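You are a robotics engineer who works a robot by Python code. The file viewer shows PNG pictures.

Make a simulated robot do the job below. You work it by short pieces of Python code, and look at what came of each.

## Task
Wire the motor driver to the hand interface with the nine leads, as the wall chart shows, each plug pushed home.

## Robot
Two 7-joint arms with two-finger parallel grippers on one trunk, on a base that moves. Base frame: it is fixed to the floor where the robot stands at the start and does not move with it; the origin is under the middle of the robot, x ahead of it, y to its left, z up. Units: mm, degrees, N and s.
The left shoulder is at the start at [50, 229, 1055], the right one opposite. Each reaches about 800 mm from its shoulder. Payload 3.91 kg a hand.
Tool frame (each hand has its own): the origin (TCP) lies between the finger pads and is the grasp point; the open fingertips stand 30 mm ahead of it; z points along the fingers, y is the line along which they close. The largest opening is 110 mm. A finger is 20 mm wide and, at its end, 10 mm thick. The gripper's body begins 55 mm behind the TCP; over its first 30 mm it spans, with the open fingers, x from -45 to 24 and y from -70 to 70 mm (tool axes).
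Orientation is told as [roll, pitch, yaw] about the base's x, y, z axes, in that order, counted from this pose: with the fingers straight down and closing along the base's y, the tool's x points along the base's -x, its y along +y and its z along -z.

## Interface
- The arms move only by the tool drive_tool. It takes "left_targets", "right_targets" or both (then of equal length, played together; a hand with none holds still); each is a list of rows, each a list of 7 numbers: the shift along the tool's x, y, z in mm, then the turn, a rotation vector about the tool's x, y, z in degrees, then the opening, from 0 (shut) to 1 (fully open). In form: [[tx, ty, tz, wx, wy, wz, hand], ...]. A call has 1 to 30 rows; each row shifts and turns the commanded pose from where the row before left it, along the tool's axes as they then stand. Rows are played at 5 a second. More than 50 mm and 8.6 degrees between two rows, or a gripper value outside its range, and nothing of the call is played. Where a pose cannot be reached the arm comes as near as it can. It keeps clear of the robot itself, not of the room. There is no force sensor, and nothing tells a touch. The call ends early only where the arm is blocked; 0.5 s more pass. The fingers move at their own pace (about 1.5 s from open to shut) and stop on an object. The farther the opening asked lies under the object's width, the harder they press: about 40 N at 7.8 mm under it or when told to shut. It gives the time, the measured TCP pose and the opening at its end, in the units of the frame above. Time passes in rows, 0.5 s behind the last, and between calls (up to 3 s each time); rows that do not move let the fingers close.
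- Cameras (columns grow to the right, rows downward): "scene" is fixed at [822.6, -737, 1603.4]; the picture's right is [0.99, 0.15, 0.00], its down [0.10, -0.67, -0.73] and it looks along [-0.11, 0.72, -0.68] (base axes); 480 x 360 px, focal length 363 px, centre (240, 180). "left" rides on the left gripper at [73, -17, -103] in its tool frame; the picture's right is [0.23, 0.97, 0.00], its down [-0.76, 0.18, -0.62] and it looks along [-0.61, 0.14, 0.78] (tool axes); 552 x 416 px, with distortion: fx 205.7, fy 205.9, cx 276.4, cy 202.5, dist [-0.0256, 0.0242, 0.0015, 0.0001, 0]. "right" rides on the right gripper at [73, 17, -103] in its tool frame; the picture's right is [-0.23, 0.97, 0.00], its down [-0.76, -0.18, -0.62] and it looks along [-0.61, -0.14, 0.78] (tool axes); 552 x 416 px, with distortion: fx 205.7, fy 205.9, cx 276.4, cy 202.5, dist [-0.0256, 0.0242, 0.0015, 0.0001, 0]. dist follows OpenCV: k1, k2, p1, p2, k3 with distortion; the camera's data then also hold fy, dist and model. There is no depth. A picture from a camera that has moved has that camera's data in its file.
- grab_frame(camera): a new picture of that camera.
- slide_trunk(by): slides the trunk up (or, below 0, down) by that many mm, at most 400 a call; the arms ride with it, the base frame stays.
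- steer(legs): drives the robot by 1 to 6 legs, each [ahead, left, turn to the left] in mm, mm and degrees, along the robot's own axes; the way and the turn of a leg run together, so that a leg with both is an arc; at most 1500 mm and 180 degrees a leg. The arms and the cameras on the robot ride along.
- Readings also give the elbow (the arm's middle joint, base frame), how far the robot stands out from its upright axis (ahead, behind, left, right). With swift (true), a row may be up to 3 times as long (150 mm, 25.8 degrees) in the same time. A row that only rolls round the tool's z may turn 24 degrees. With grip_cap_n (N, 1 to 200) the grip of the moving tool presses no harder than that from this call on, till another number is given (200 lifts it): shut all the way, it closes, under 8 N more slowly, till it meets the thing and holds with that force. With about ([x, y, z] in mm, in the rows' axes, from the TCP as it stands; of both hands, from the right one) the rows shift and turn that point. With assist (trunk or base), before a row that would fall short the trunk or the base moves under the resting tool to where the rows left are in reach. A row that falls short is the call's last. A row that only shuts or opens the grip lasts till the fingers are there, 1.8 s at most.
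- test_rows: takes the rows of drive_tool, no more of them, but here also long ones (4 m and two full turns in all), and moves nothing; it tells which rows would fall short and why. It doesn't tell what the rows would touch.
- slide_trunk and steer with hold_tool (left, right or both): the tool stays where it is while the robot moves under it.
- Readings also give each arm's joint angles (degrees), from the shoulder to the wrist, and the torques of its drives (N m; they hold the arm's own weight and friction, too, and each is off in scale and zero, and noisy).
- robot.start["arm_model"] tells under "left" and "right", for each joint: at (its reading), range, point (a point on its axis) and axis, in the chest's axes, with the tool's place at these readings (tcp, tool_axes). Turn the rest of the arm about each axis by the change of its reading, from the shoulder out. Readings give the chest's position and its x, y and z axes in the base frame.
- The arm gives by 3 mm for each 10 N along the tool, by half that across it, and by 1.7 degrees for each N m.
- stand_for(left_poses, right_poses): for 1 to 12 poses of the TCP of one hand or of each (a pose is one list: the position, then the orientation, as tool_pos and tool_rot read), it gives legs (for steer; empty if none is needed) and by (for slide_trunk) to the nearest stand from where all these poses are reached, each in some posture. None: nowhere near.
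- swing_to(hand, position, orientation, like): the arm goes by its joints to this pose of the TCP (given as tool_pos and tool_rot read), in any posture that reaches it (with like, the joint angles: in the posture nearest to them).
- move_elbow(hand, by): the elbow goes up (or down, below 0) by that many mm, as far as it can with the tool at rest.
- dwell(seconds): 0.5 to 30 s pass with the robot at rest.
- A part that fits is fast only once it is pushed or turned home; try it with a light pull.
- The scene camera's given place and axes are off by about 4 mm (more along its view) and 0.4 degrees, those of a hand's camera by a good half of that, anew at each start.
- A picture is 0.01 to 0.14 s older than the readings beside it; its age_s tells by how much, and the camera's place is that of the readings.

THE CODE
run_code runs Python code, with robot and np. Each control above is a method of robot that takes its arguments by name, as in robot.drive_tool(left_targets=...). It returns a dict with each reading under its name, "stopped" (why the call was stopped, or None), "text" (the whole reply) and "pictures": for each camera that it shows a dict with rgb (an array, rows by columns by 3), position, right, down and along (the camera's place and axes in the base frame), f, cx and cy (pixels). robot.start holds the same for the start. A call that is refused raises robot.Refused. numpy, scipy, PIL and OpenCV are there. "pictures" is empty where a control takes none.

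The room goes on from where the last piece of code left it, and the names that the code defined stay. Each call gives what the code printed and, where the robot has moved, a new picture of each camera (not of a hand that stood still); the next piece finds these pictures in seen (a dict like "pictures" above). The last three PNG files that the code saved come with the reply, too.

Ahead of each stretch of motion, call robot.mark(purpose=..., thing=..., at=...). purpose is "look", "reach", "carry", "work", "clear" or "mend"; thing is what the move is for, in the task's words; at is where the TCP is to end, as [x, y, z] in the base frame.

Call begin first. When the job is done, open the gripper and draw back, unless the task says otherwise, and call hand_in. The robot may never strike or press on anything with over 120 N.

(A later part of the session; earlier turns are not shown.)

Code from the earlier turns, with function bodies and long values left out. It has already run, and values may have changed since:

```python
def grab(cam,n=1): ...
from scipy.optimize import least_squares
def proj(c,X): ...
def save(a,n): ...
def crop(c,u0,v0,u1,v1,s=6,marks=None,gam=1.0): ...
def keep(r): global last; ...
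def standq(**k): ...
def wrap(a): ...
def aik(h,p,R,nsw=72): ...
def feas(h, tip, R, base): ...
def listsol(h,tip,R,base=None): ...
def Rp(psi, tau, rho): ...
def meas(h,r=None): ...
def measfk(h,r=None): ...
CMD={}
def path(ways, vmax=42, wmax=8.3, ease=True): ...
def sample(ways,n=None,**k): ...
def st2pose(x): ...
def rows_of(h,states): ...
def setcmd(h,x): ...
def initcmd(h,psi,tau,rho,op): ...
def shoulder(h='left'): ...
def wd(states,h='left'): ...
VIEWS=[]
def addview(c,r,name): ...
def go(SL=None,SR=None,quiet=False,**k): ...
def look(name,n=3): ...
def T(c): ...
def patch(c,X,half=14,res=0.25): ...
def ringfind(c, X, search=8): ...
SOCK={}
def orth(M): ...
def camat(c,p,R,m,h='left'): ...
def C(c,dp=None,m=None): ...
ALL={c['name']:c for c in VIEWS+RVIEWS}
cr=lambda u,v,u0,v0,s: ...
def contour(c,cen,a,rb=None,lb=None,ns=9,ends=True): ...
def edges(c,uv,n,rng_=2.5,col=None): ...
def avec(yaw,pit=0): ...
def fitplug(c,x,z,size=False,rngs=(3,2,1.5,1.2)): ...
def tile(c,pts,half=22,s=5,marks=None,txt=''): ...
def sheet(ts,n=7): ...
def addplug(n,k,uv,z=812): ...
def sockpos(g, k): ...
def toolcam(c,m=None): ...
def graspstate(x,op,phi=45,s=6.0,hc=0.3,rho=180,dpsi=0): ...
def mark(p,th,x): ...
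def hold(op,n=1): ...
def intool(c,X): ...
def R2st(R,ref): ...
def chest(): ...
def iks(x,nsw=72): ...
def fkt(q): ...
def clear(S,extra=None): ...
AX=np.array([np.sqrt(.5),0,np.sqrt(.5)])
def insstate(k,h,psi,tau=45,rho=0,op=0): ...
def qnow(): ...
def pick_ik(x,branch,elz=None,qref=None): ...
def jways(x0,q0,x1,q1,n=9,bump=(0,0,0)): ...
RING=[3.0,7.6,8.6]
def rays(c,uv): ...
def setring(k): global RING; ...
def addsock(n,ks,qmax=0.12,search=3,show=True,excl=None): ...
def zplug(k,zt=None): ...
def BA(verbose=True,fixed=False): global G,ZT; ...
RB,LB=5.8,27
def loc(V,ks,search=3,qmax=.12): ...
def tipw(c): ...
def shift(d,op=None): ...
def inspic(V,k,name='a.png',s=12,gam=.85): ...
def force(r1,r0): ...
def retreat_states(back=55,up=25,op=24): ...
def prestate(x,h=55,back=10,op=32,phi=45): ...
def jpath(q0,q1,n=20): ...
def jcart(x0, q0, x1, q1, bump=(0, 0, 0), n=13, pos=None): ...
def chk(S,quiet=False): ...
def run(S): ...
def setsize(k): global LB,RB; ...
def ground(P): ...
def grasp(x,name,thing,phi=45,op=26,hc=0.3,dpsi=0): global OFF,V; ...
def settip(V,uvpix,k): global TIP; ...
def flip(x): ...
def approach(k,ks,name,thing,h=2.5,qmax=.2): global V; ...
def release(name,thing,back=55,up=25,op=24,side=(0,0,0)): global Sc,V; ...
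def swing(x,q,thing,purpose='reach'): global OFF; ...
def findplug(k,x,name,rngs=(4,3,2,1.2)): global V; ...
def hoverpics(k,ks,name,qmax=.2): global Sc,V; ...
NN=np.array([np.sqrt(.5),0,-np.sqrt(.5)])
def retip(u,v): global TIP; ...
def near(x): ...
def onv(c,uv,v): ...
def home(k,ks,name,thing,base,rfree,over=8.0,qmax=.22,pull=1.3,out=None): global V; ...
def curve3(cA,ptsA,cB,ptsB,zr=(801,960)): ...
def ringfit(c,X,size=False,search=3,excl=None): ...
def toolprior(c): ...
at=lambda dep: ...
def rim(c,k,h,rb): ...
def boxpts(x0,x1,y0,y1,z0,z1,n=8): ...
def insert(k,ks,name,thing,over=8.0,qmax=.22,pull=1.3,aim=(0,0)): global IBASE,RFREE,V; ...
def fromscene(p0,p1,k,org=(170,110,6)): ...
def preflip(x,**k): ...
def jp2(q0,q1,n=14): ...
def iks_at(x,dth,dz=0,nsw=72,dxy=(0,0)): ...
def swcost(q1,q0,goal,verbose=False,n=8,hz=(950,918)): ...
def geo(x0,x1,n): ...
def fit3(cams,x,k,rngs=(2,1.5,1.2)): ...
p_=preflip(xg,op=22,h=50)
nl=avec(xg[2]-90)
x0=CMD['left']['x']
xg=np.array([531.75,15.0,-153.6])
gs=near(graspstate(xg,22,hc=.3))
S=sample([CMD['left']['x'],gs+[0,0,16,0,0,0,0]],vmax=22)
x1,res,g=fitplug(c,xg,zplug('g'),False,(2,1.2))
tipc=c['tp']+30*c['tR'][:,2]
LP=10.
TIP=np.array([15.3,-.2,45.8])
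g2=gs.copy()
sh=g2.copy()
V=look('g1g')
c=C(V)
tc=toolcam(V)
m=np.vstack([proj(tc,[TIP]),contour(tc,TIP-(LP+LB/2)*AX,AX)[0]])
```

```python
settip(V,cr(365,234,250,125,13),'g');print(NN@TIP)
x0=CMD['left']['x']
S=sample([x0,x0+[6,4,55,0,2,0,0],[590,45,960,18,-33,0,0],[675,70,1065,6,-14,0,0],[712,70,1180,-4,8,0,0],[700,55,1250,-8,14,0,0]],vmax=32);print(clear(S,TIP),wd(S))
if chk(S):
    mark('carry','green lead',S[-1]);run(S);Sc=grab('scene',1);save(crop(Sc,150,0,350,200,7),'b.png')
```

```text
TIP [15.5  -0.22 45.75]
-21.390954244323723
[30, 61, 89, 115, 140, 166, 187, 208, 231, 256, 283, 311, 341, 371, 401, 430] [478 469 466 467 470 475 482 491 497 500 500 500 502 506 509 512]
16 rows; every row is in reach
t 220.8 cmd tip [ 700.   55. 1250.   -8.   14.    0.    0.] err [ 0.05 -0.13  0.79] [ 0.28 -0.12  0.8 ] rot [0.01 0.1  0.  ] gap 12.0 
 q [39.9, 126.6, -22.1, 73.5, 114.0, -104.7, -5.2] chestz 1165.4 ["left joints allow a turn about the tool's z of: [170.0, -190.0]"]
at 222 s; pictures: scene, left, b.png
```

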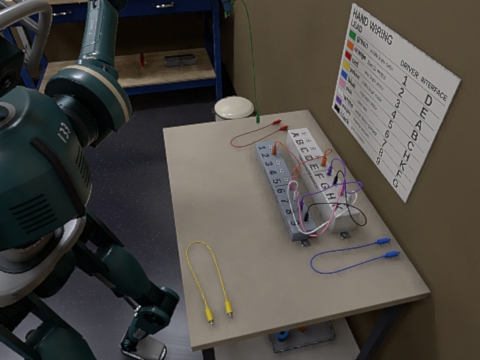

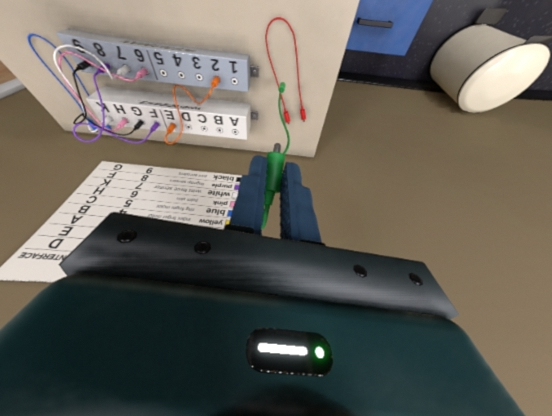

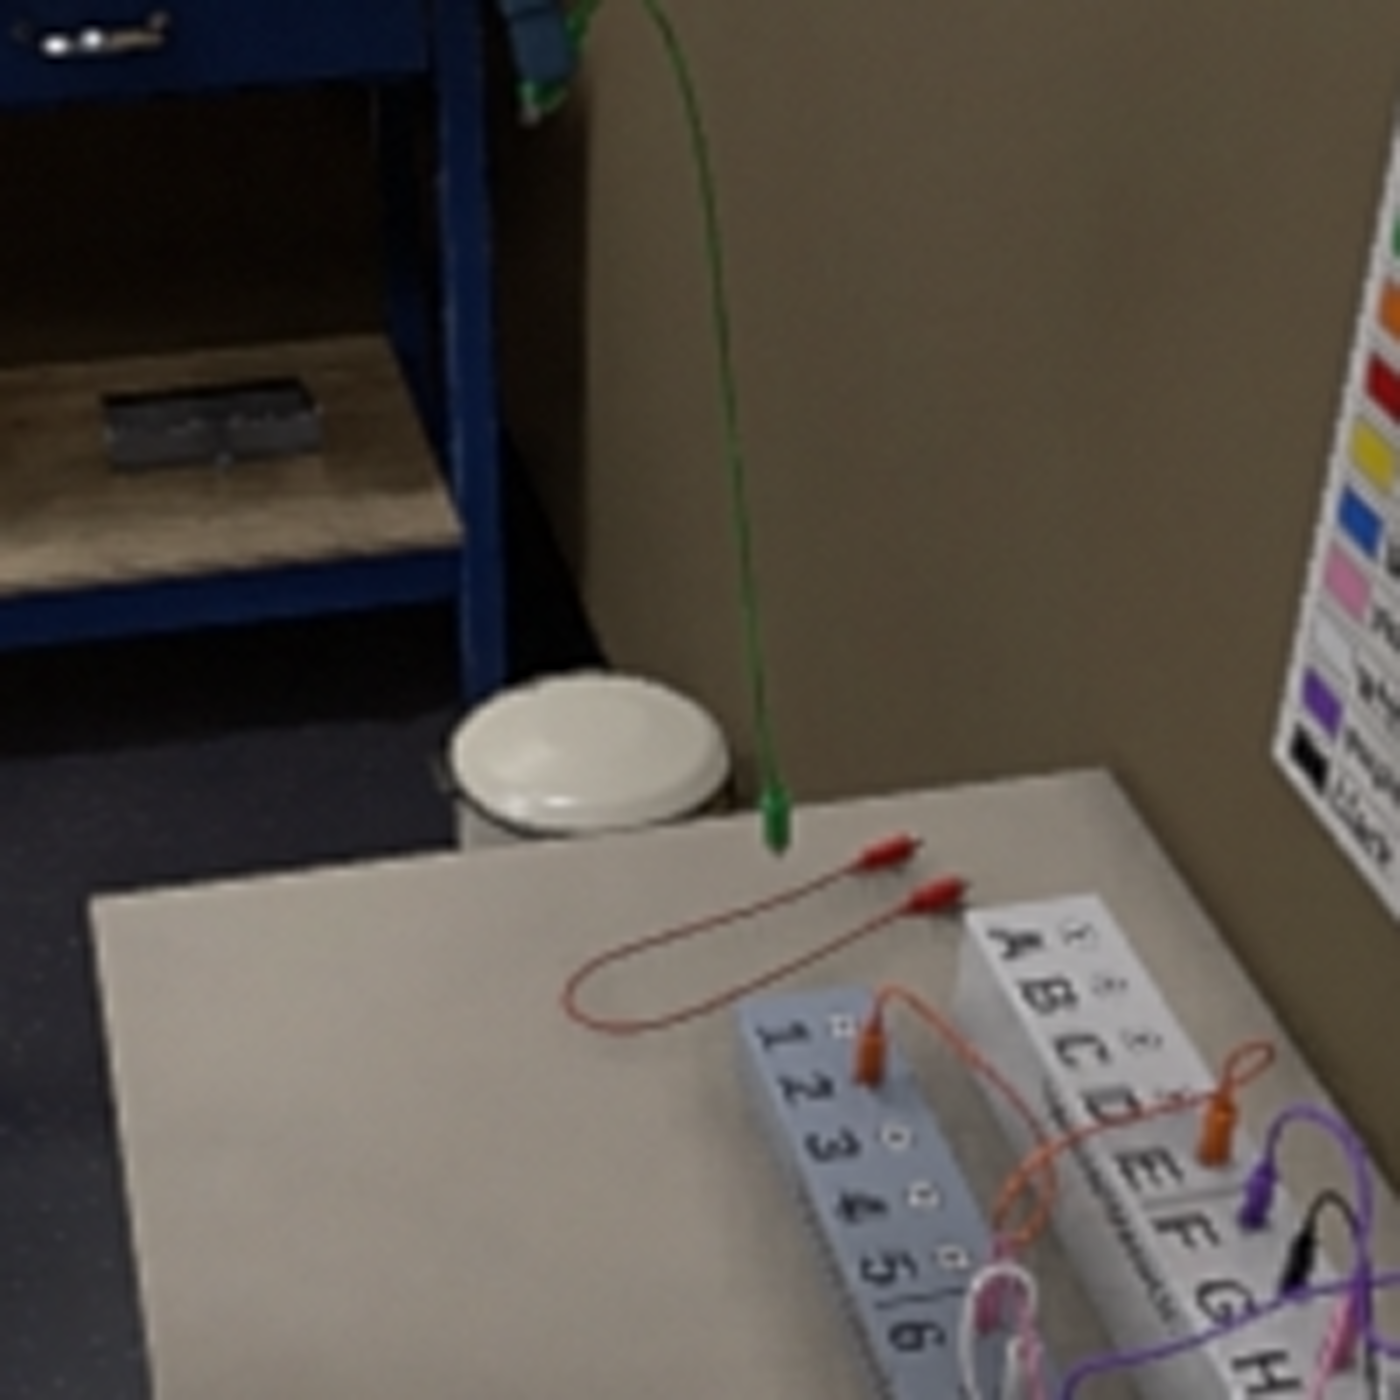

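```python
OFF=np.array([-.1,-.3,.6]);e=insstate('1',6,-18);x0=CMD['left']['x']
W1=[x0,[620,-10,1245,-9,12,0,0],[565,-95,1195,-10,12,0,0],[605,-120,1118,-12,22,0,0],[695,-100,1025,-15,37,0,0],e+[-18,-6,95,0,0,0,0],e+[0,0,45,0,0,0,0],e+[0,0,10,0,0,0,0]]
S=np.vstack([sample(W1,vmax=34),e]);print(clear(S,TIP),wd(S))
if chk(S):
    mark('carry','first plug of the green lead to socket 1',e);run(S);hoverpics('1','134AB','g1h')
```

```text
[429, 428, 425, 419, 408, 392, 368, 339, 311, 283, 258, 235, 213, 193, 178, 125, 106, 79, 47, 15, 5] [487 463 438 411 382 353 324 299 278 263 257 259 268 285 309 336 362 382 396 405 409]
21 rows; every row is in reach
t 229.7 cmd tip [809.88 -60.04 867.8  -18.    45.     0.     0.  ] err [-1.02  1.27 -0.32] [ 0.16 -0.17 -0.13] rot [-0. -0.  0.] gap 12.0 
 q [74.6, 109.4, -107.1, 103.4, 63.1, -14.7, 29.9] chestz 1165.9 ["left joints allow a turn about the tool's z of: [360.0, -190.0]"]
g1h 1(-2.3,1.6 q0.10) 3(-2.5,2.5 q0.08) 4-X(-2.1,2.0 q0.20) A-X(-0.7,2.0 q1.92) B-X(-2.3,-4.4 q0.72)
  dp [ 0.7  -1.15  0.78 -0.02 -0.01  0.01] res px 0.06
tip-socket [0.39 0.05 6.28] off [ 0.28 -0.24  0.88]
at 230 s; pictures: scene, left, a.png, b.png
```

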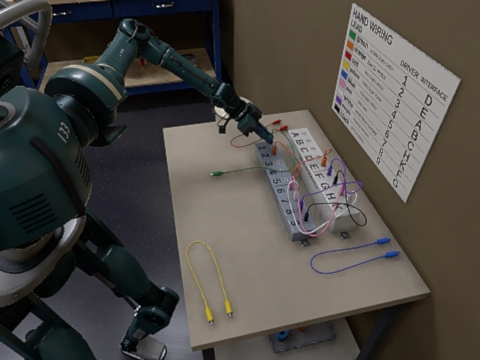

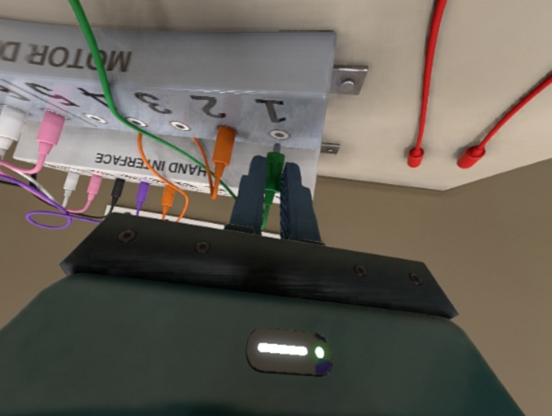

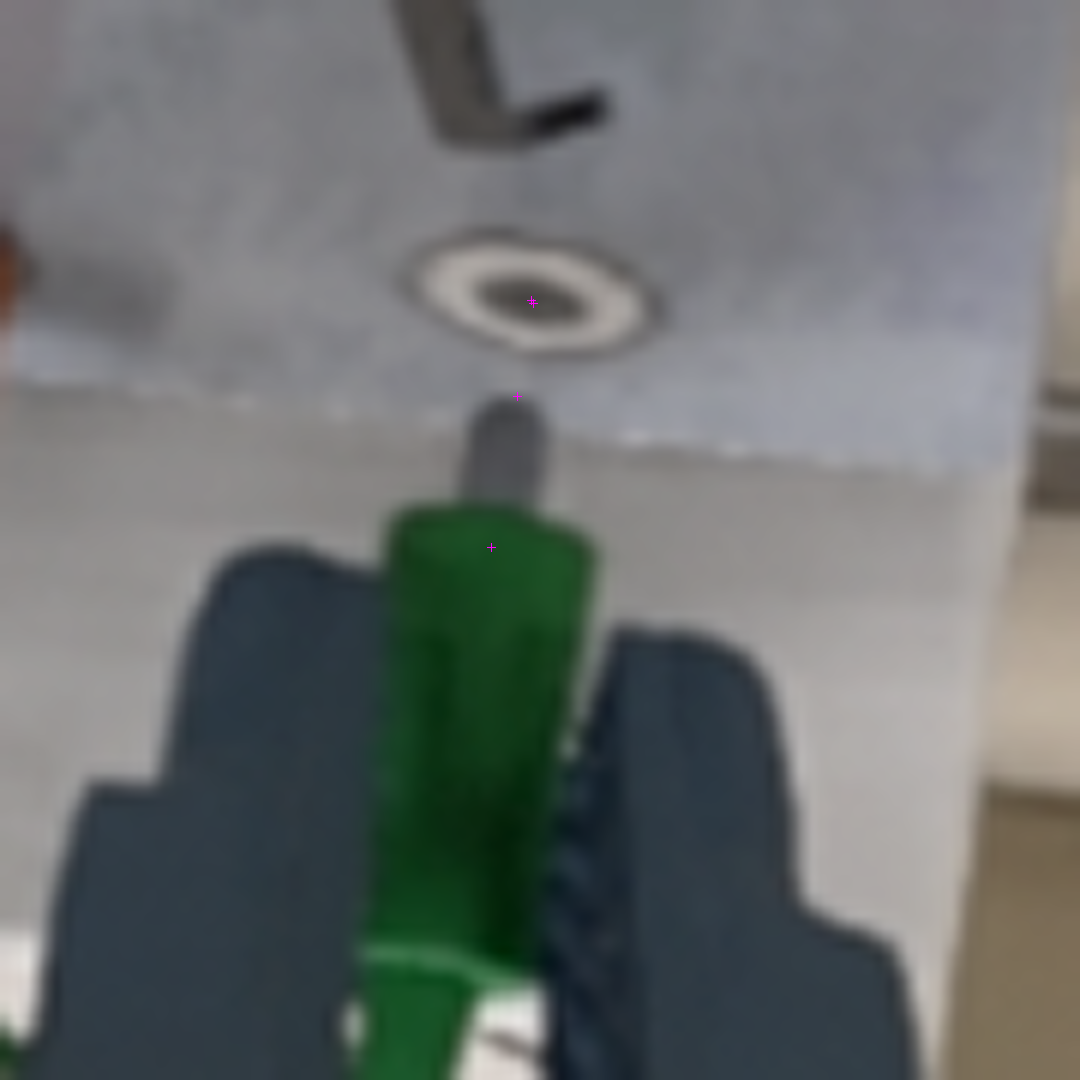

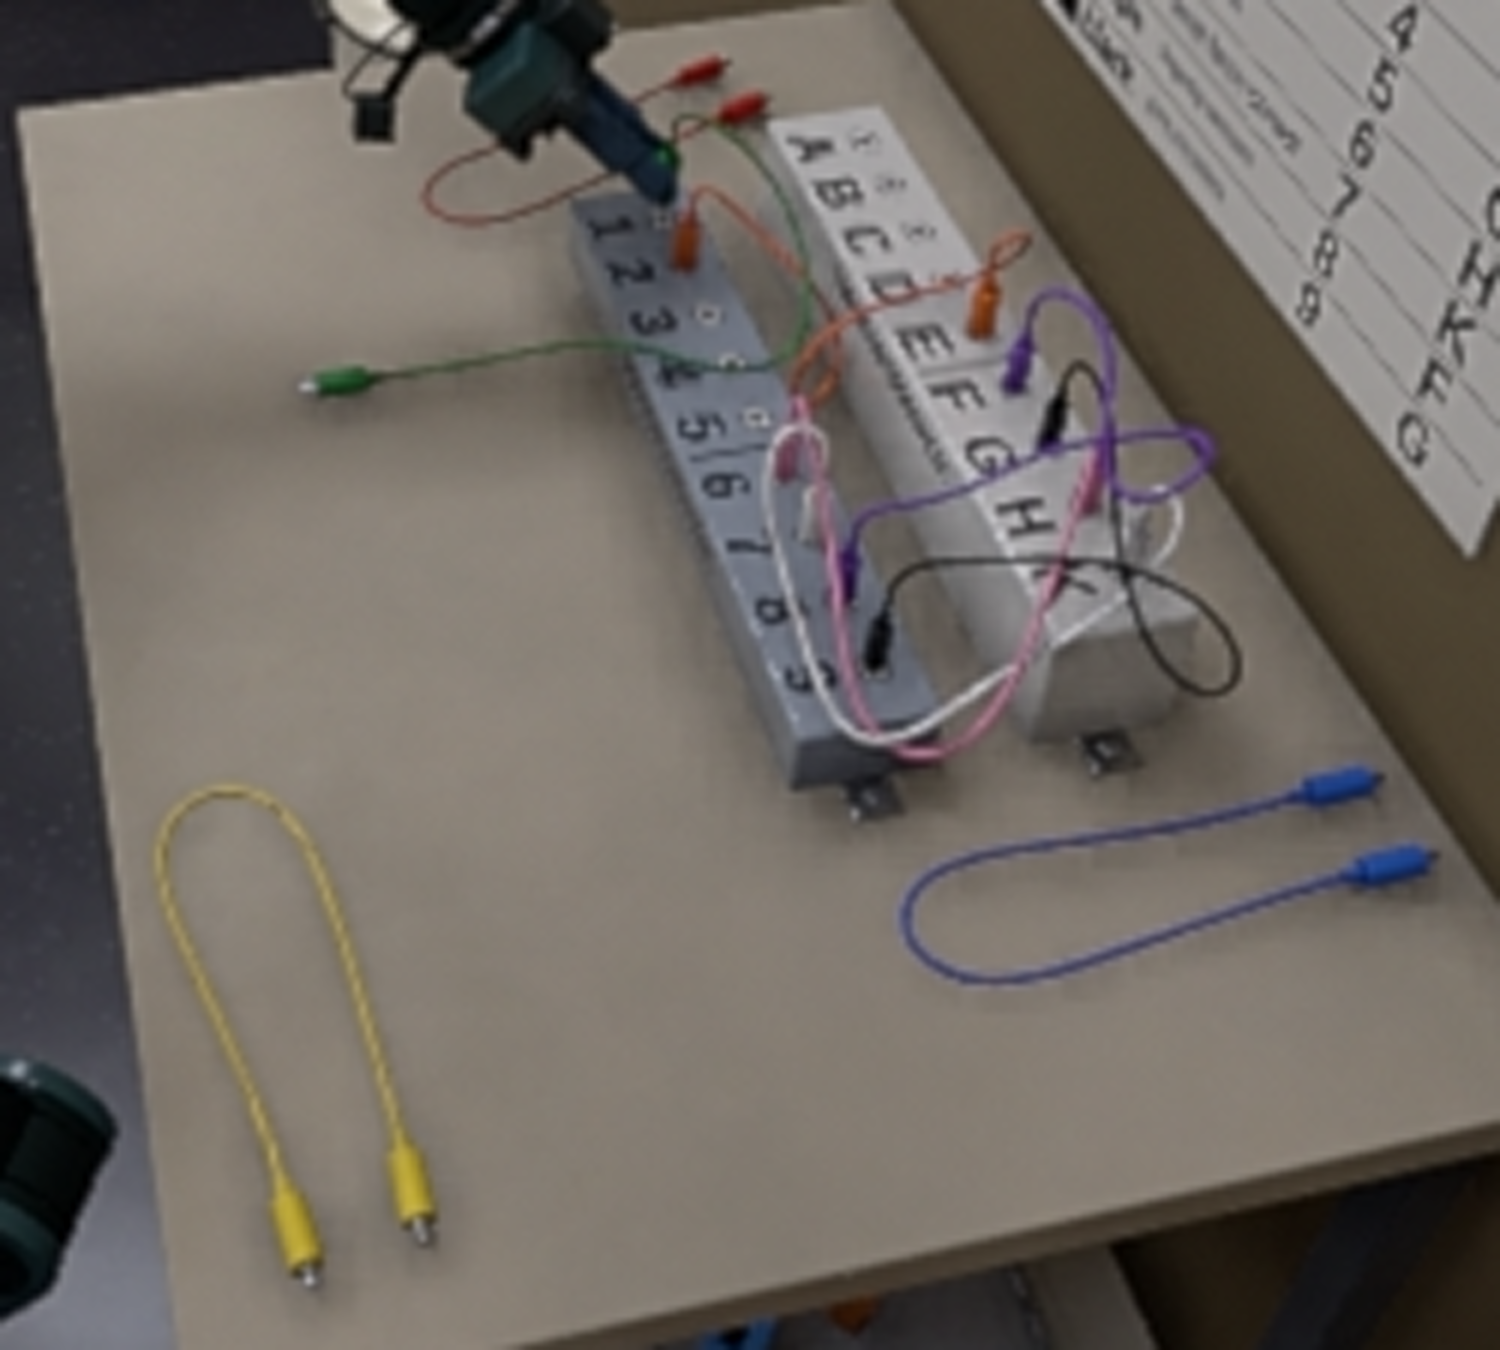

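```python
retip(514,395);print(tipw(C(V))-SOCK['1'])
insert('1','35','g1','green plug in socket 1',over=9)
```

```text
TIP [15.51 -0.41 45.77] perp -21.390954244323726 along 43.33230078729378
[ 0.34 -0.13  6.26]
t 231.2 cmd tip [809.55 -59.91 854.54 -18.    45.     0.     0.  ] err [-0.81  0.01  3.25] [-0.49 -0.91  2.25] rot [-0.06 -0.4   0.07] gap 12.0 
 q [76.9, 108.7, -110.7, 102.6, 58.5, -13.2, 33.8] chestz 1164.4 ["left joints allow a turn about the tool's z of: [360.0, -190.0]"]
g1i 3(-4.0,2.8 q0.10) 5(-4.3,5.1 q0.09)
  dp [ 0.6  -0.12  1.31 -0.03 -0.01  0.02] res px 0.08
IN [-0.89  0.32 -3.6 ] [  5.22  -1.97 -10.05]
t 232.1 cmd tip [809.55 -59.91 842.54 -18.    45.     0.     0.  ] err [-0.28  0.01 10.15] [-0.19 -0.92  8.79] rot [-0.11 -1.02 -0.09] gap 12.0 
 q [79.8, 108.3, -114.3, 101.9, 54.1, -12.2, 37.2] chestz 1165.3 ["left joints allow a turn about the tool's z of: [360.0, -190.0]"]
g1s 3(-0.2,0.1 q0.09) 5(-0.7,1.0 q0.10)
  dp [-0.11  0.14  0.12 -0.03  0.    0.  ] res px 0.09
PRESS [ 0.22 -0.56 -9.69] [  6.11  -3.25 -18.79]
t 232.9 cmd tip [809.55 -59.91 852.84 -18.    45.     0.     0.  ] err [ 0.15 -1.34 -0.25] [ 0.86 -0.14 -0.1 ] rot [0.06 0.19 0.  ] gap 12.0 
 q [76.7, 108.1, -111.1, 102.2, 57.9, -13.1, 34.5] chestz 1165.3 ["left joints allow a turn about the tool's z of: [360.0, -190.0]"]
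g1p 3(-0.7,0.1 q0.09) 5(-1.2,1.1 q0.10)
  dp [ 0.06  0.44  0.27 -0.02 -0.   -0.  ] res px 0.07
PULL [-0.26 -0.28 -9.55] [ 4.76 -0.71 -2.45]
at 233 s; pictures: scene, left, a.png
```

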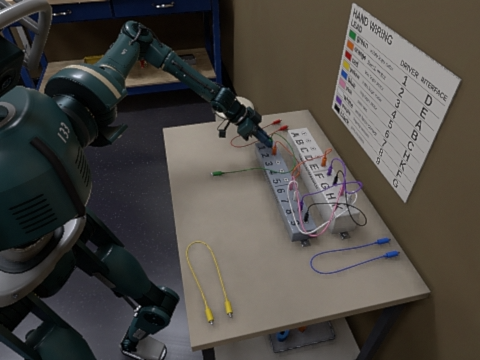

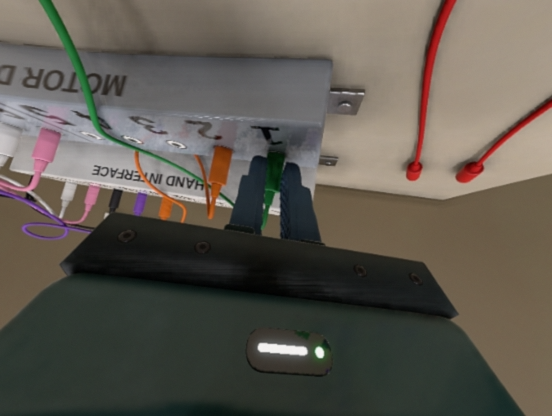

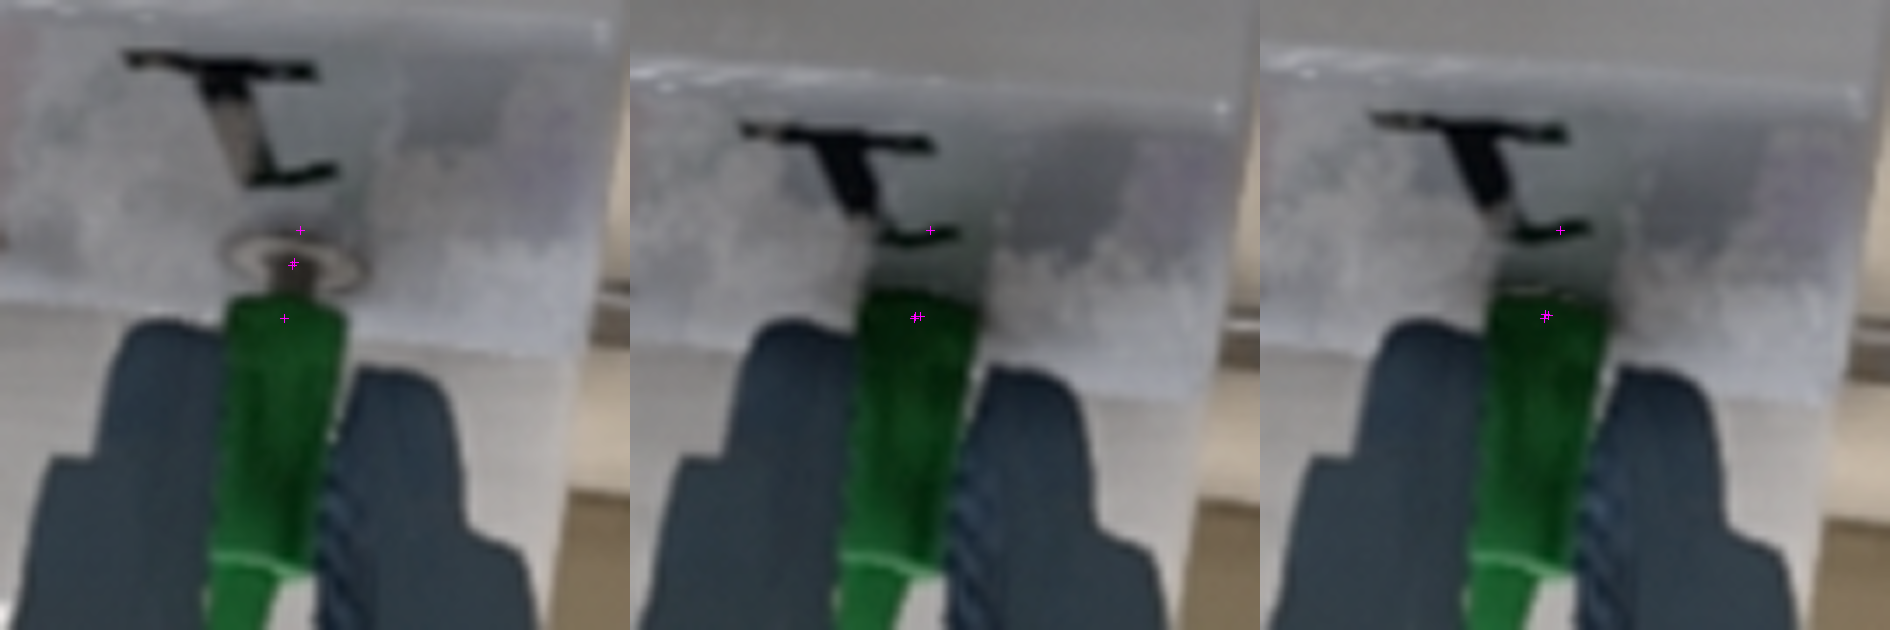

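```python
release('g1r','green plug in socket 1',back=55,up=30,op=24)
c=loc(V,'345ABC',qmax=.2)
m=np.vstack([rim(c,k,h,6.8) for k in '12' for h in (0,27)])
save(crop(V,220,80,315,165,12,m,.6),'c.png')
```

```text
t 234.8 cmd tip [772.56 -47.9  921.73 -18.    45.     0.    32.  ] err [0.54 0.13 1.16] [-0.66 -1.13  2.09] rot [ 0.13  0.17 -0.33] gap 32.1 
 q [67.7, 120.5, -96.0, 112.8, 77.8, -18.2, 16.5] chestz 1167.4 ["left joints allow a turn about the tool's z of: [360.0, -170.0]"]
g1r 3(-0.2,0.3 q0.05) 4(-0.1,0.3 q0.09) 5(-0.0,0.3 q0.06) A(-1.0,0.4 q0.08) B(-1.6,1.0 q0.06) C-X(4.2,8.6 q2.79)
  dp [ 0.01 -0.23  0.16  0.03 -0.04 -0.04] res px 0.19
at 235 s; pictures: scene, left, b.png, a.png, c.png
```

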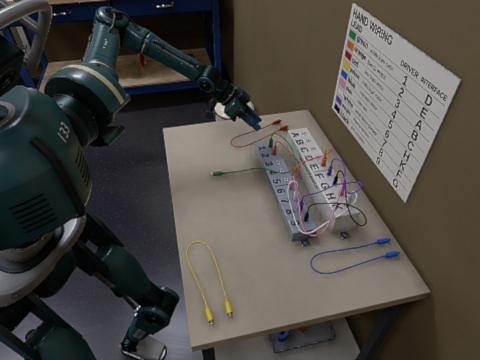

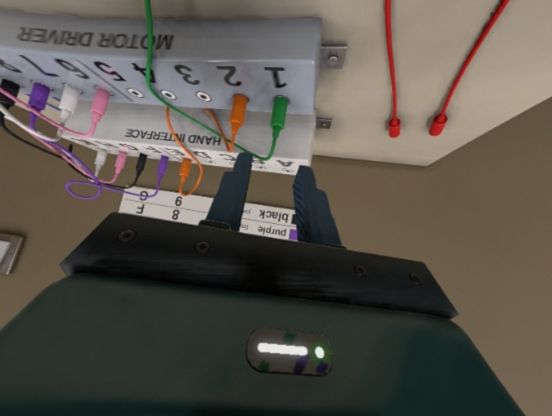

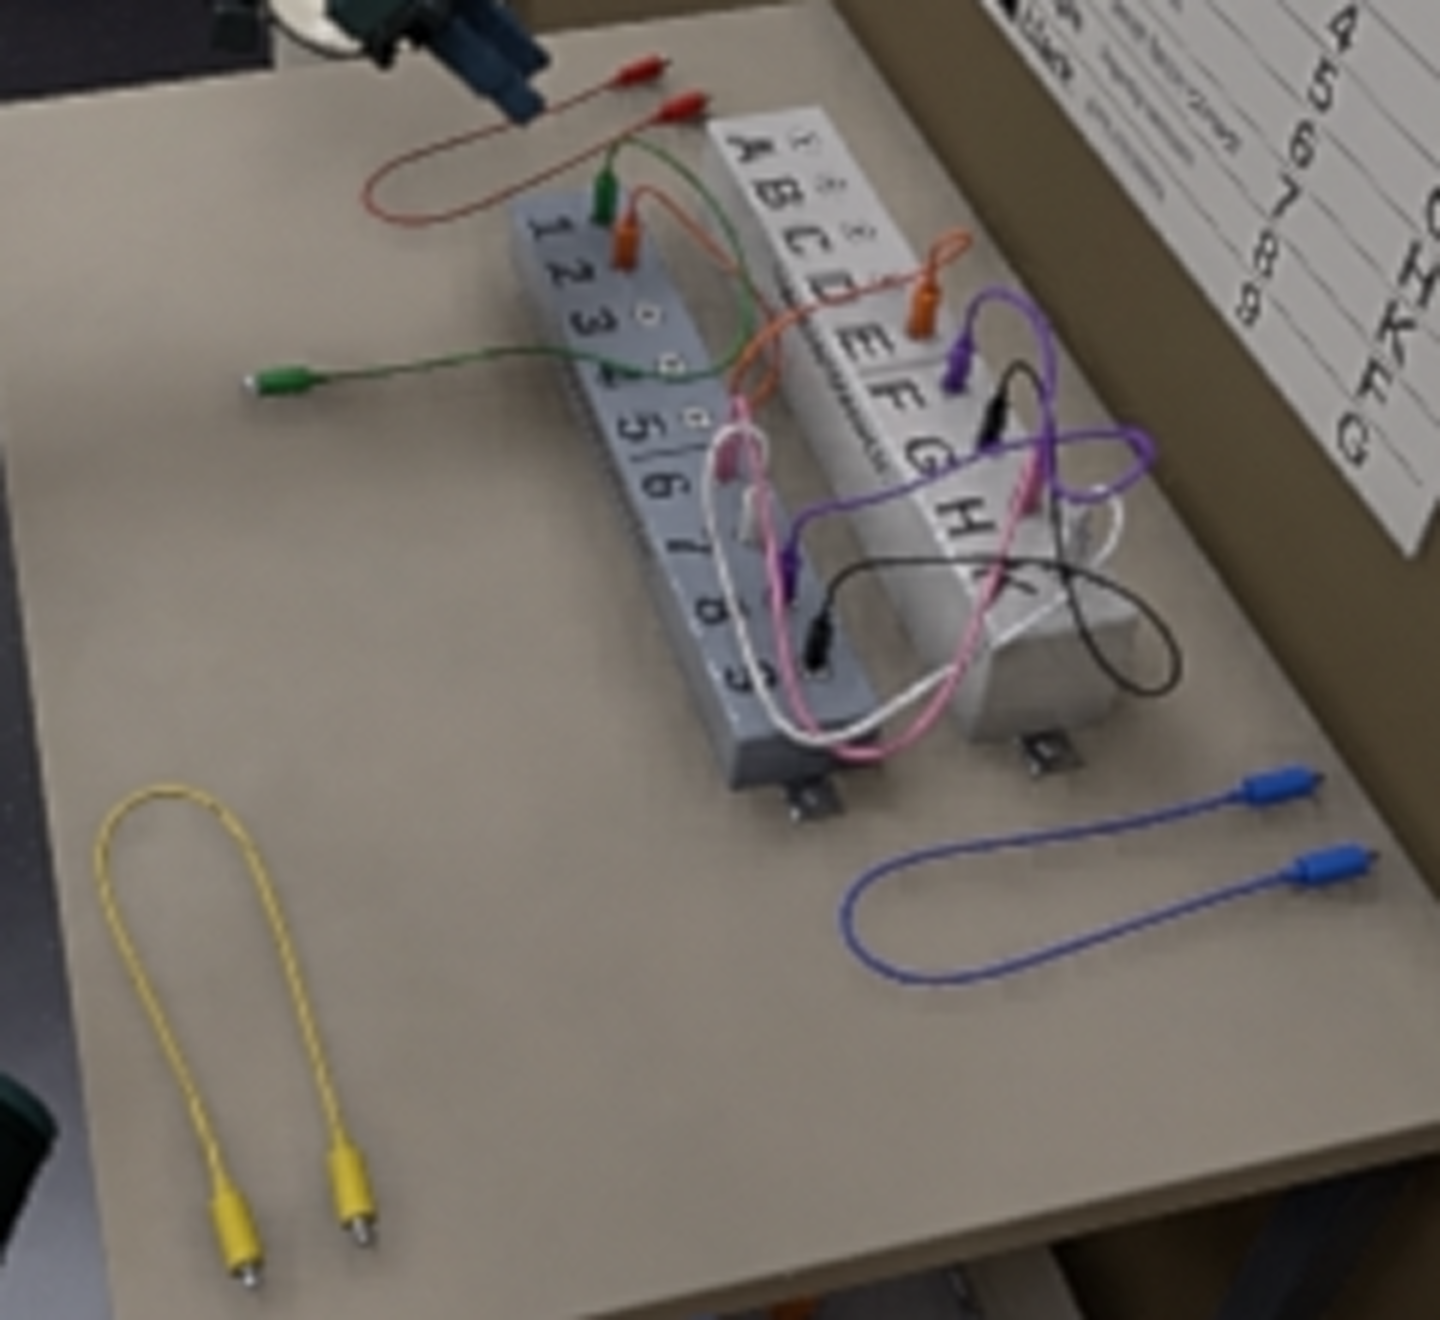

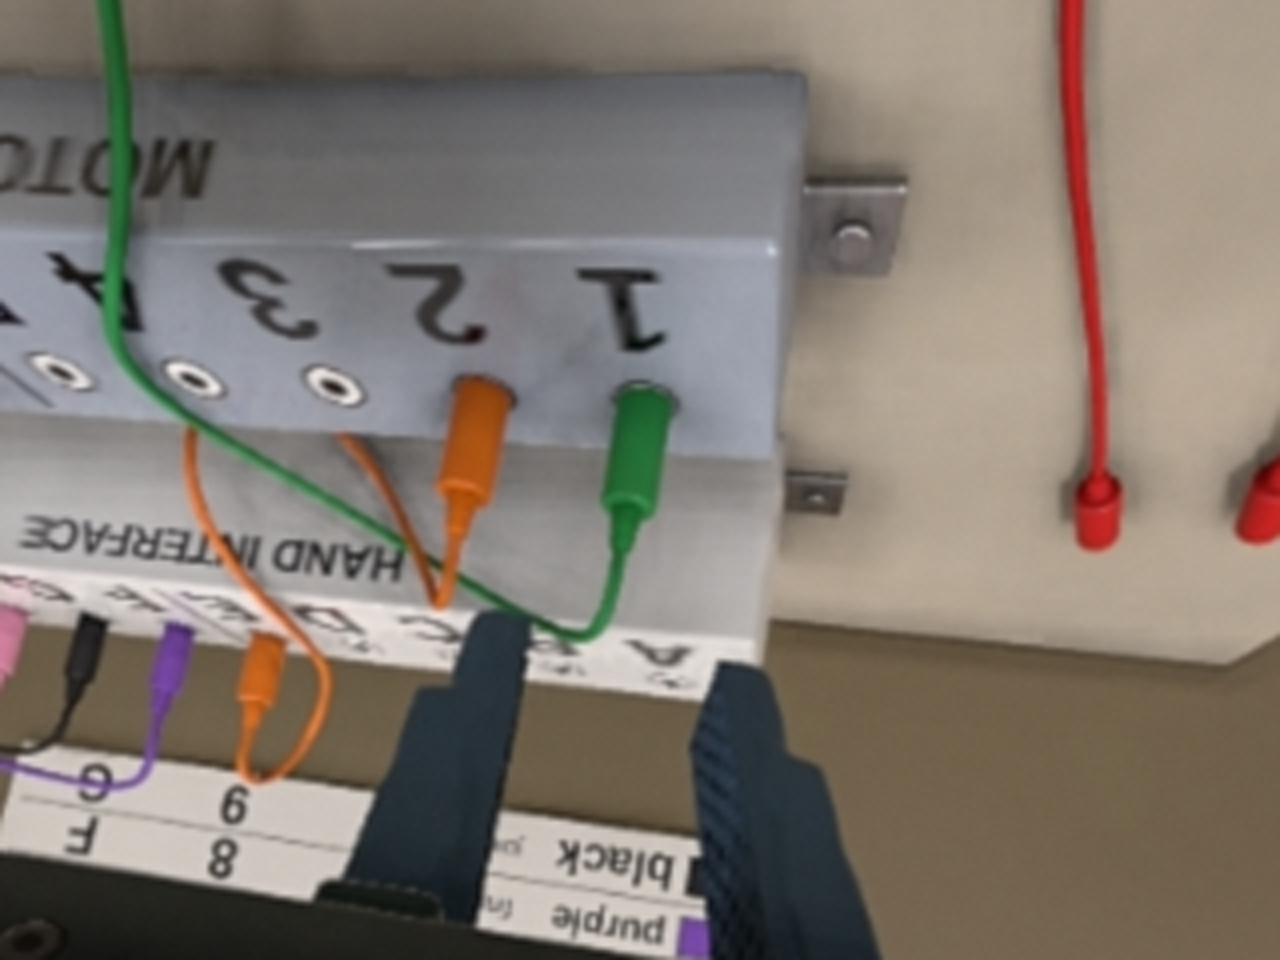

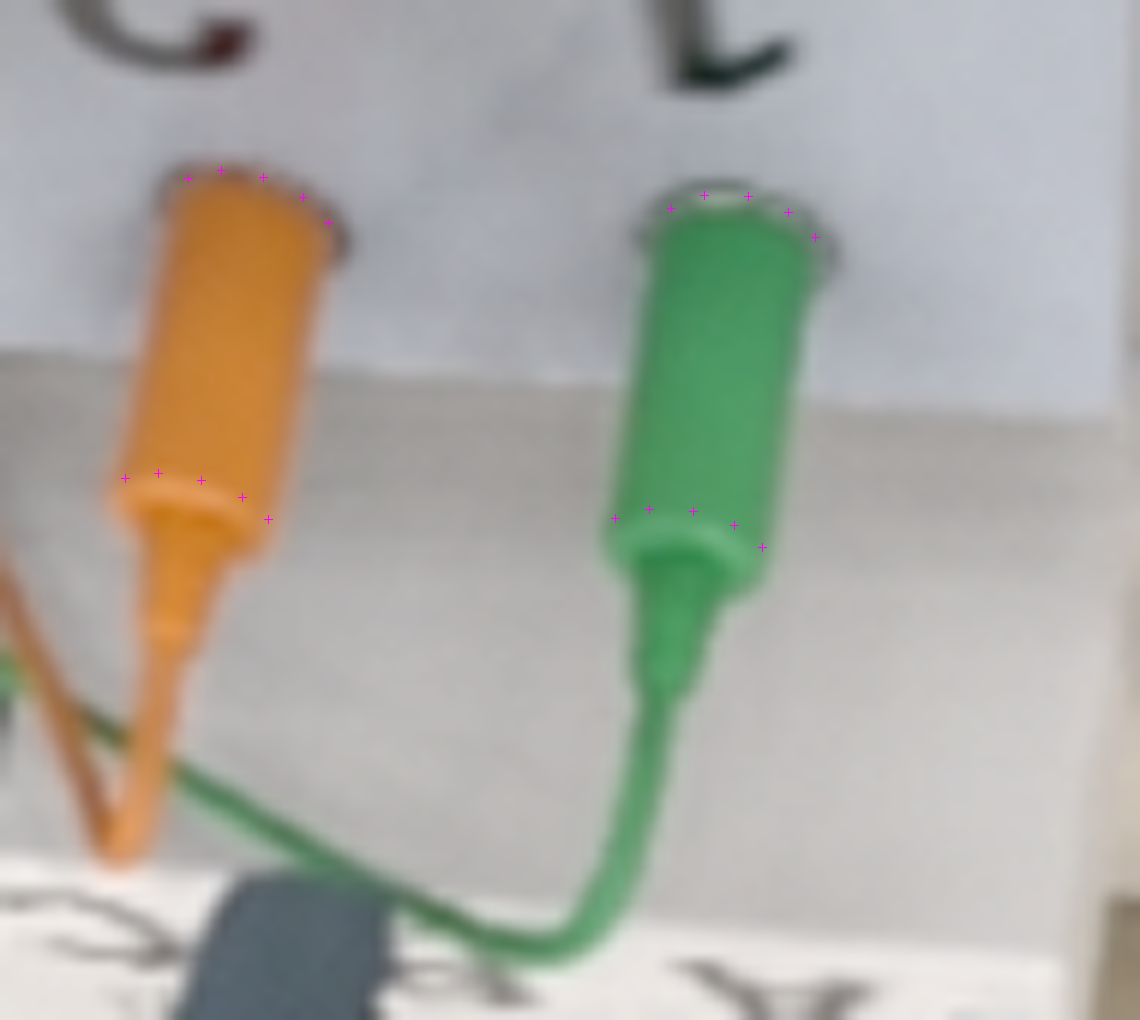

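```python
from scipy.ndimage import map_coordinates
def prof(v_,k,rb,hs=np.arange(-4,34,.1)):
    c=C(v_);d=c['position']-SOCK[k];d[2]=0;d/=np.linalg.norm(d);e=np.cross([0,0,1],d);im=v_['rgbf'] if 'rgbf' in v_ else v_['rgb'].astype(float)
    lum=im@np.array([.3,.59,.11]);out=0
    for t in np.radians([-25,-12,0,12,25]):
        P_=SOCK[k]+hs[:,None]*[0,0,1]+rb*(np.cos(t)*d+np.sin(t)*e);uv=proj(c,P_);out=out+map_coordinates(lum,[uv[:,1],uv[:,0]],order=3)
    return hs,out/5
def toprim(v_,k,rb):
    hs,p=prof(v_,k,rb);g=np.gradient(p);m=(hs>24.5)&(hs<30);i=np.nonzero(m)[0][g[m].argmax()];j=i+p[i:i+30].argmax();return round(hs[i],1),round(hs[j],1),round(p[j]-p[i-15],0)
V=look('g1r2',6);c=loc(V,'345AB',qmax=.2)
print('1',toprim(V,'1',6.8),'2',toprim(V,'2',6.8),'6',toprim(V,'6',5.7))
for nm,ks in (('k9r','679'),('kGr','GHK'),('u8r','679'),('uFr','FGH'),('oEr','EFG')):
    print(nm,[(k,toprim(ALL[nm],k,6.8 if k in '12345ABCDE' else 5.7)) for k in ks])
m=np.vstack([rim(c,k,h,6.8) for k in '12' for h in (0,27)]);save(crop(V,225,85,300,140,20,None,.7),'c.png')
```

```text
g1r2 3(-0.2,0.3 q0.05) 4(-0.1,0.3 q0.09) 5(-0.0,0.3 q0.06) A(-1.1,0.4 q0.08) B(-1.5,1.0 q0.06)
  dp [ 0.01 -0.23  0.16  0.03 -0.04 -0.04] res px 0.18
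1 (np.float64(27.6), np.float64(28.5), np.float64(18.0)) 2 (np.float64(27.4), np.float64(28.2), np.float64(26.0)) 6 (np.float64(26.5), np.float64(27.3), np.float64(16.0))
k9r [('6', (np.float64(27.0), np.float64(27.7), np.float64(22.0))), ('7', (np.float64(27.1), np.float64(27.8), np.float64(26.0))), ('9', (np.float64(27.2), np.float64(28.0), np.float64(18.0)))]
kGr [('G', (np.float64(27.0), np.float64(27.7), np.float64(10.0))), ('H', (np.float64(26.6), np.float64(27.5), np.float64(14.0))), ('K', (np.float64(29.9), np.float64(31.0), np.float64(-1.0)))]
u8r [('6', (np.float64(26.9), np.float64(27.6), np.float64(25.0))), ('7', (np.float64(27.0), np.float64(27.8), np.float64(32.0))), ('9', (np.float64(27.0), np.float64(27.8), np.float64(22.0)))]
uFr [('F', (np.float64(27.3), np.float64(28.0), np.float64(9.0))), ('G', (np.float64(26.8), np.float64(27.6), np.float64(10.0))), ('H', (np.float64(26.4), np.float64(27.4), np.float64(15.0)))]
oEr [('E', (np.float64(26.2), np.float64(27.1), np.float64(18.0))), ('F', (np.float64(26.7), np.float64(27.6), np.float64(16.0))), ('G', (np.float64(26.2), np.float64(27.1), np.float64(12.0)))]
at 235 s; pictures: c.png
```

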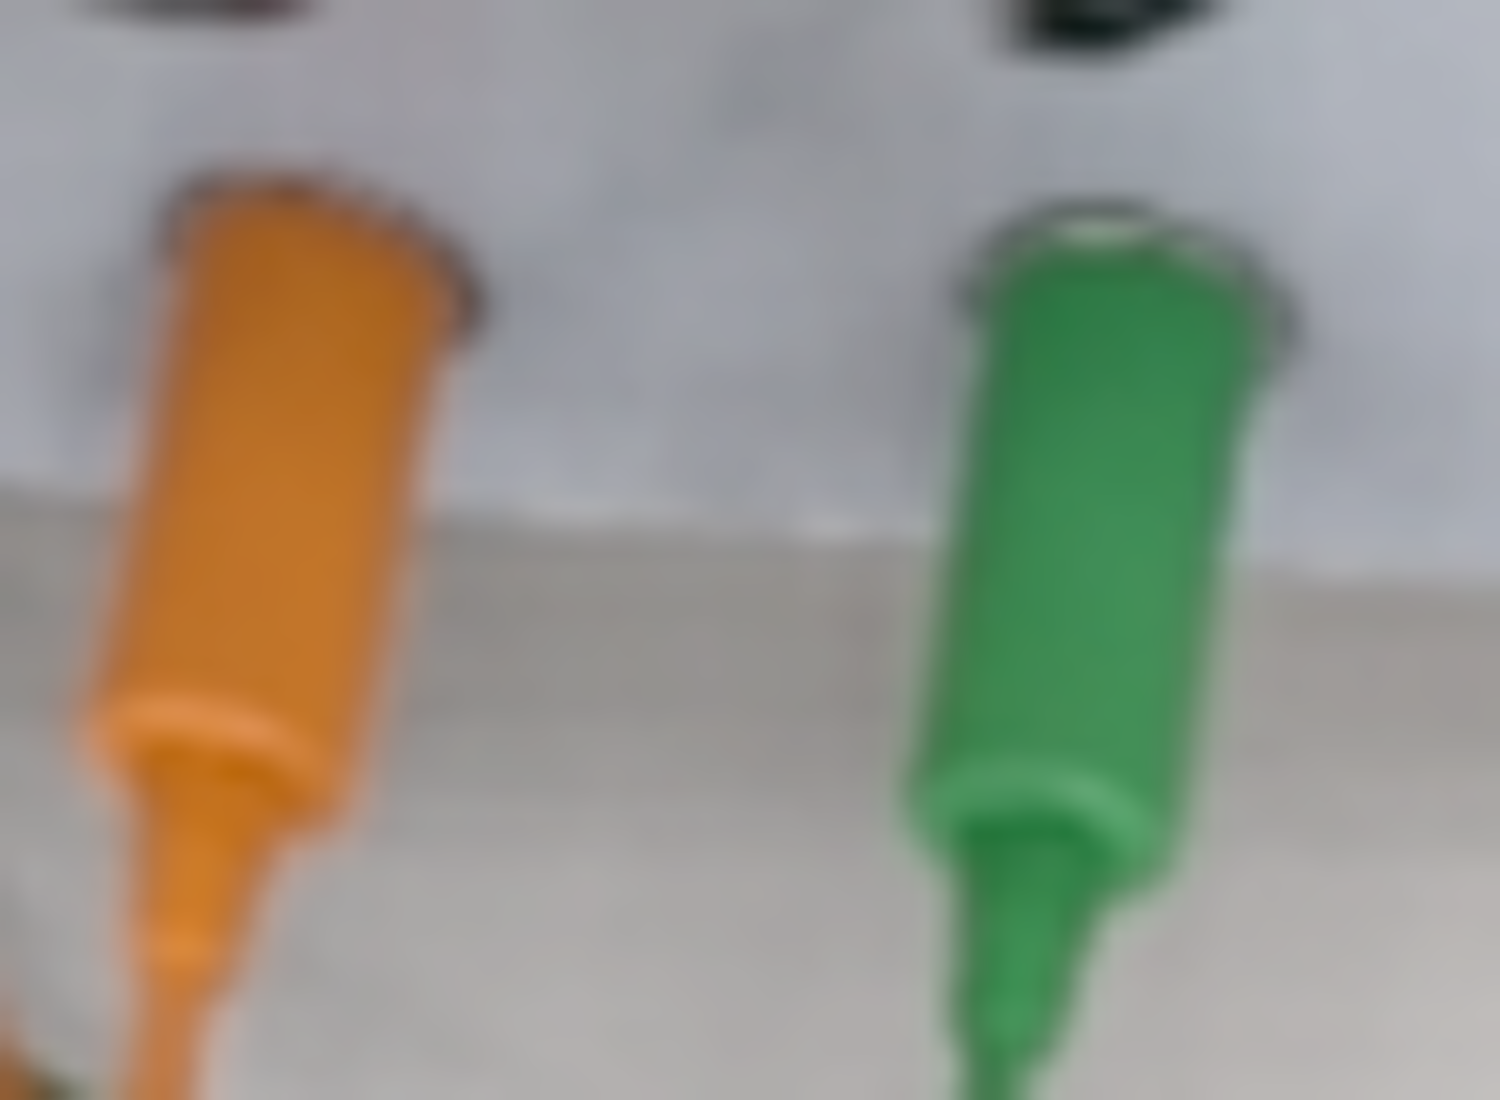

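```python
print(RING)
def ringoff(v_,k,R0,amax=100):
    c=C(v_);d=c['position']-SOCK[k];d[2]=0;d/=np.linalg.norm(d);e=np.cross([0,0,1],d);im=v_['rgbf'];lum=im@np.array([.3,.59,.11])
    ts=np.radians(np.arange(-amax,amax+1,10));pt=lambda t,r:SOCK[k]+r*(np.cos(t)*d+np.sin(t)*e)
    uv=proj(c,[pt(t,R0) for t in ts]);tg=proj(c,[pt(t+.01,R0) for t in ts])-uv;n=np.c_[tg[:,1],-tg[:,0]];n/=np.linalg.norm(n,axis=1)[:,None]
    n*=np.sign(((proj(c,[pt(t,R0+1) for t in ts])-uv)*n).sum(1))[:,None]
    s=np.arange(-1.3,1.31,.05);L_=np.array([map_coordinates(lum,[u[1]+s*m[1],u[0]+s*m[0]],order=3) for u,m in zip(uv,n)]);off=s[L_.argmin(1)]
    ok=np.abs(off)<1.25;r=least_squares(lambda p:(n[ok]@p-off[ok]),[0,0],loss='soft_l1',f_scale=.15);return r.x,np.median(np.abs(r.fun)),ok.sum()
def height(v_,k,R0):
    rb=6.8 if k in '12345ABCDE' else 5.7;o,res,n=ringoff(v_,k,R0);c=C(v_);a,b,amp=toprim(v_,k,rb);g=proj(c,[SOCK[k]+[0,0,28]])[0]-proj(c,[SOCK[k]+[0,0,27]])[0]
    return k,float(round(a-o@g/(g@g),2)),float(round(b-o@g/(g@g),2)),o.round(2).tolist(),round(float(res),2),int(n)
R0_=RING if np.isscalar(RING) else 8.0
for v_,ks in ((V,'126'),(ALL['oEr'],'EFG'),(ALL['uFr'],'FG'),(ALL['kGr'],'GH'),(ALL['k9r'],'679'),(ALL['u8r'],'679')):
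    for k in ks:print(v_['name'],height(v_,k,8.0))
```

```text
[3.4, 7.1, 8.25]
g1r2 ('1', 27.67, 28.57, [1.22, 0.14], 0.09, 4)
g1r2 ('2', 26.26, 27.06, [-0.17, 1.06], 0.13, 14)
g1r2 ('6', 26.5, 27.3, [0.56, 0.16], 0.13, 11)
oEr ('E', 25.22, 26.12, [-0.2, 0.92], 0.09, 19)
oEr ('F', 26.51, 27.41, [0.18, 0.2], 0.43, 12)
oEr ('G', 26.2, 27.1, [0.0, 0.0], nan, 0)
uFr ('F', 27.17, 27.87, [-0.08, 0.11], 0.26, 19)
uFr ('G', 26.45, 27.25, [-0.19, 0.26], 0.29, 11)
kGr ('G', 26.81, 27.51, [0.02, 0.19], 0.17, 20)
kGr ('H', 26.39, 27.29, [-0.08, 0.16], 0.35, 15)
k9r ('6', 26.99, 27.69, [-0.23, -0.01], 0.25, 20)
k9r ('7', 27.14, 27.84, [-0.06, -0.04], 0.14, 21)
k9r ('9', 27.19, 27.99, [0.16, 0.04], 0.05, 21)
u8r ('6', 26.9, 27.6, [-0.12, -0.02], 0.18, 21)
u8r ('7', 26.9, 27.7, [-0.04, 0.09], 0.13, 21)
u8r ('9', 27.19, 27.99, [0.2, -0.15], 0.11, 18)
at 235 s; pictures: none, as the robot has not moved
```

```python
print([v['name'] for v in VIEWS][-75:])
VN={v['name']:v for v in VIEWS}
names=[n for n in ('oEs','oEp','g1s','g1p')]
save(np.hstack([crop(VN[n],262,142,292,168,15,None,.55) for n in names]),'a.png')
```

```text
['p2i', 'p2i2', 'p2s', 'p2p', 'p2r', 'o1pre', 'o1g', 'o1up', 'o1up2', 'o1free', 'o1h', 'o1h', 'o1i', 'o1s', 'o1p', 'o1r', 'k1pre', 'k1g', 'k1h0', 'k1h0', 'k1h', 'k1h', 'k1i', 'k1i2', 'k1s', 'k9s2', 'k9p', 'k9r', 'k2pre', 'k2g', 'kGh', 'kGh', 'kGi', 'kGs', 'kGp', 'kGr', 'loops', 'u1pre', 'u1g', 'uhang', 'u8a', 'u8h', 'u8h', 'u8h2', 'u8i', 'u8s', 'u8p', 'u8r', 'u2side', 'u2pre', 'u2g', 'uFh', 'uFh', 'uFi', 'uFs', 'uFp', 'uFr', 'o2pre', 'o2g', 'oEh', 'oEh', 'oEi', 'oEs', 'oEp', 'oEr', 'g1pre', 'g1mid', 'g1g', 'g1h', 'g1h', 'g1i', 'g1s', 'g1p', 'g1r', 'g1r2']
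at 235 s; pictures: a.png
```

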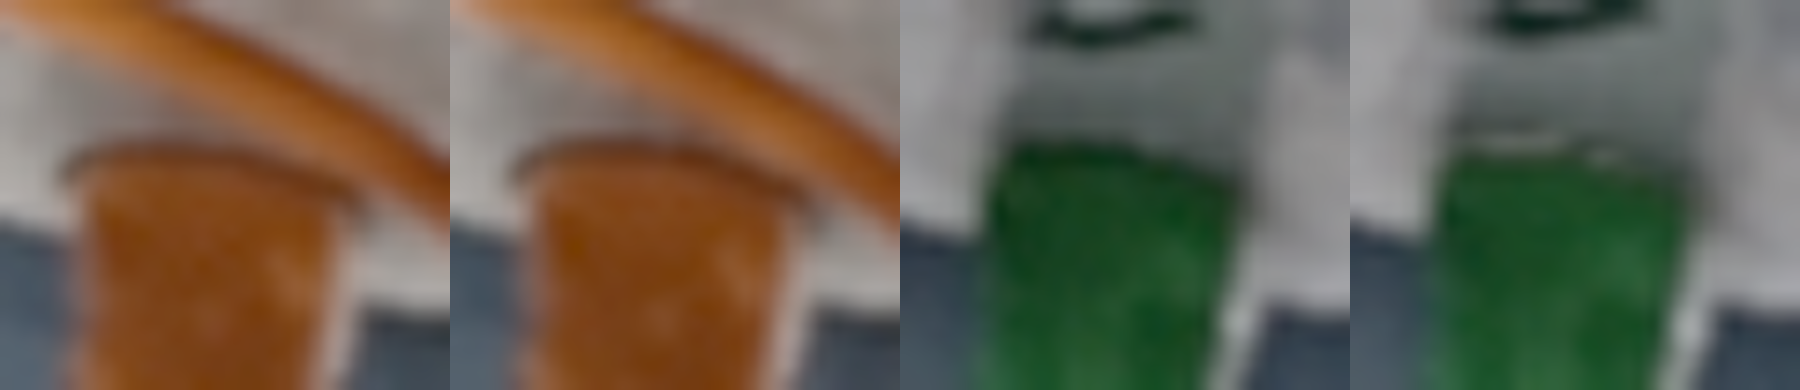

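```python
VN['o1r']
for v_,k in ((V,'1'),(V,'2'),(VN['o1r'],'2'),(VN['oEr'],'E')):
    hs,p=prof(v_,k,6.8,np.arange(-3,3.1,.4));print(v_['name'],k,p.round().astype(int).tolist(),toprim(v_,k,6.8)[:2])
print(hs.round(1).tolist())
save(np.hstack([crop(VN['o1r'],262,85,302,140,20,None,.7),crop(V,260,85,300,140,20,None,.7)]),'a.png')
```

```text
g1r2 1 [131, 131, 128, 121, 107, 92, 85, 88, 93, 89, 79, 69, 63, 61, 62, 63] (np.float64(27.6), np.float64(28.5))
g1r2 2 [125, 124, 121, 115, 107, 97, 87, 78, 72, 69, 70, 72, 74, 76, 78, 80] (np.float64(27.4), np.float64(28.2))
o1r 2 [102, 97, 87, 75, 65, 59, 57, 55, 54, 53, 54, 56, 58, 59, 61, 62] (np.float64(26.8), np.float64(27.7))
oEr E [129, 124, 115, 103, 87, 71, 58, 51, 50, 53, 56, 59, 61, 62, 63, 64] (np.float64(26.2), np.float64(27.1))
[-3.0, -2.6, -2.2, -1.8, -1.4, -1.0, -0.6, -0.2, 0.2, 0.6, 1.0, 1.4, 1.8, 2.2, 2.6, 3.0]
at 235 s; pictures: a.png
```

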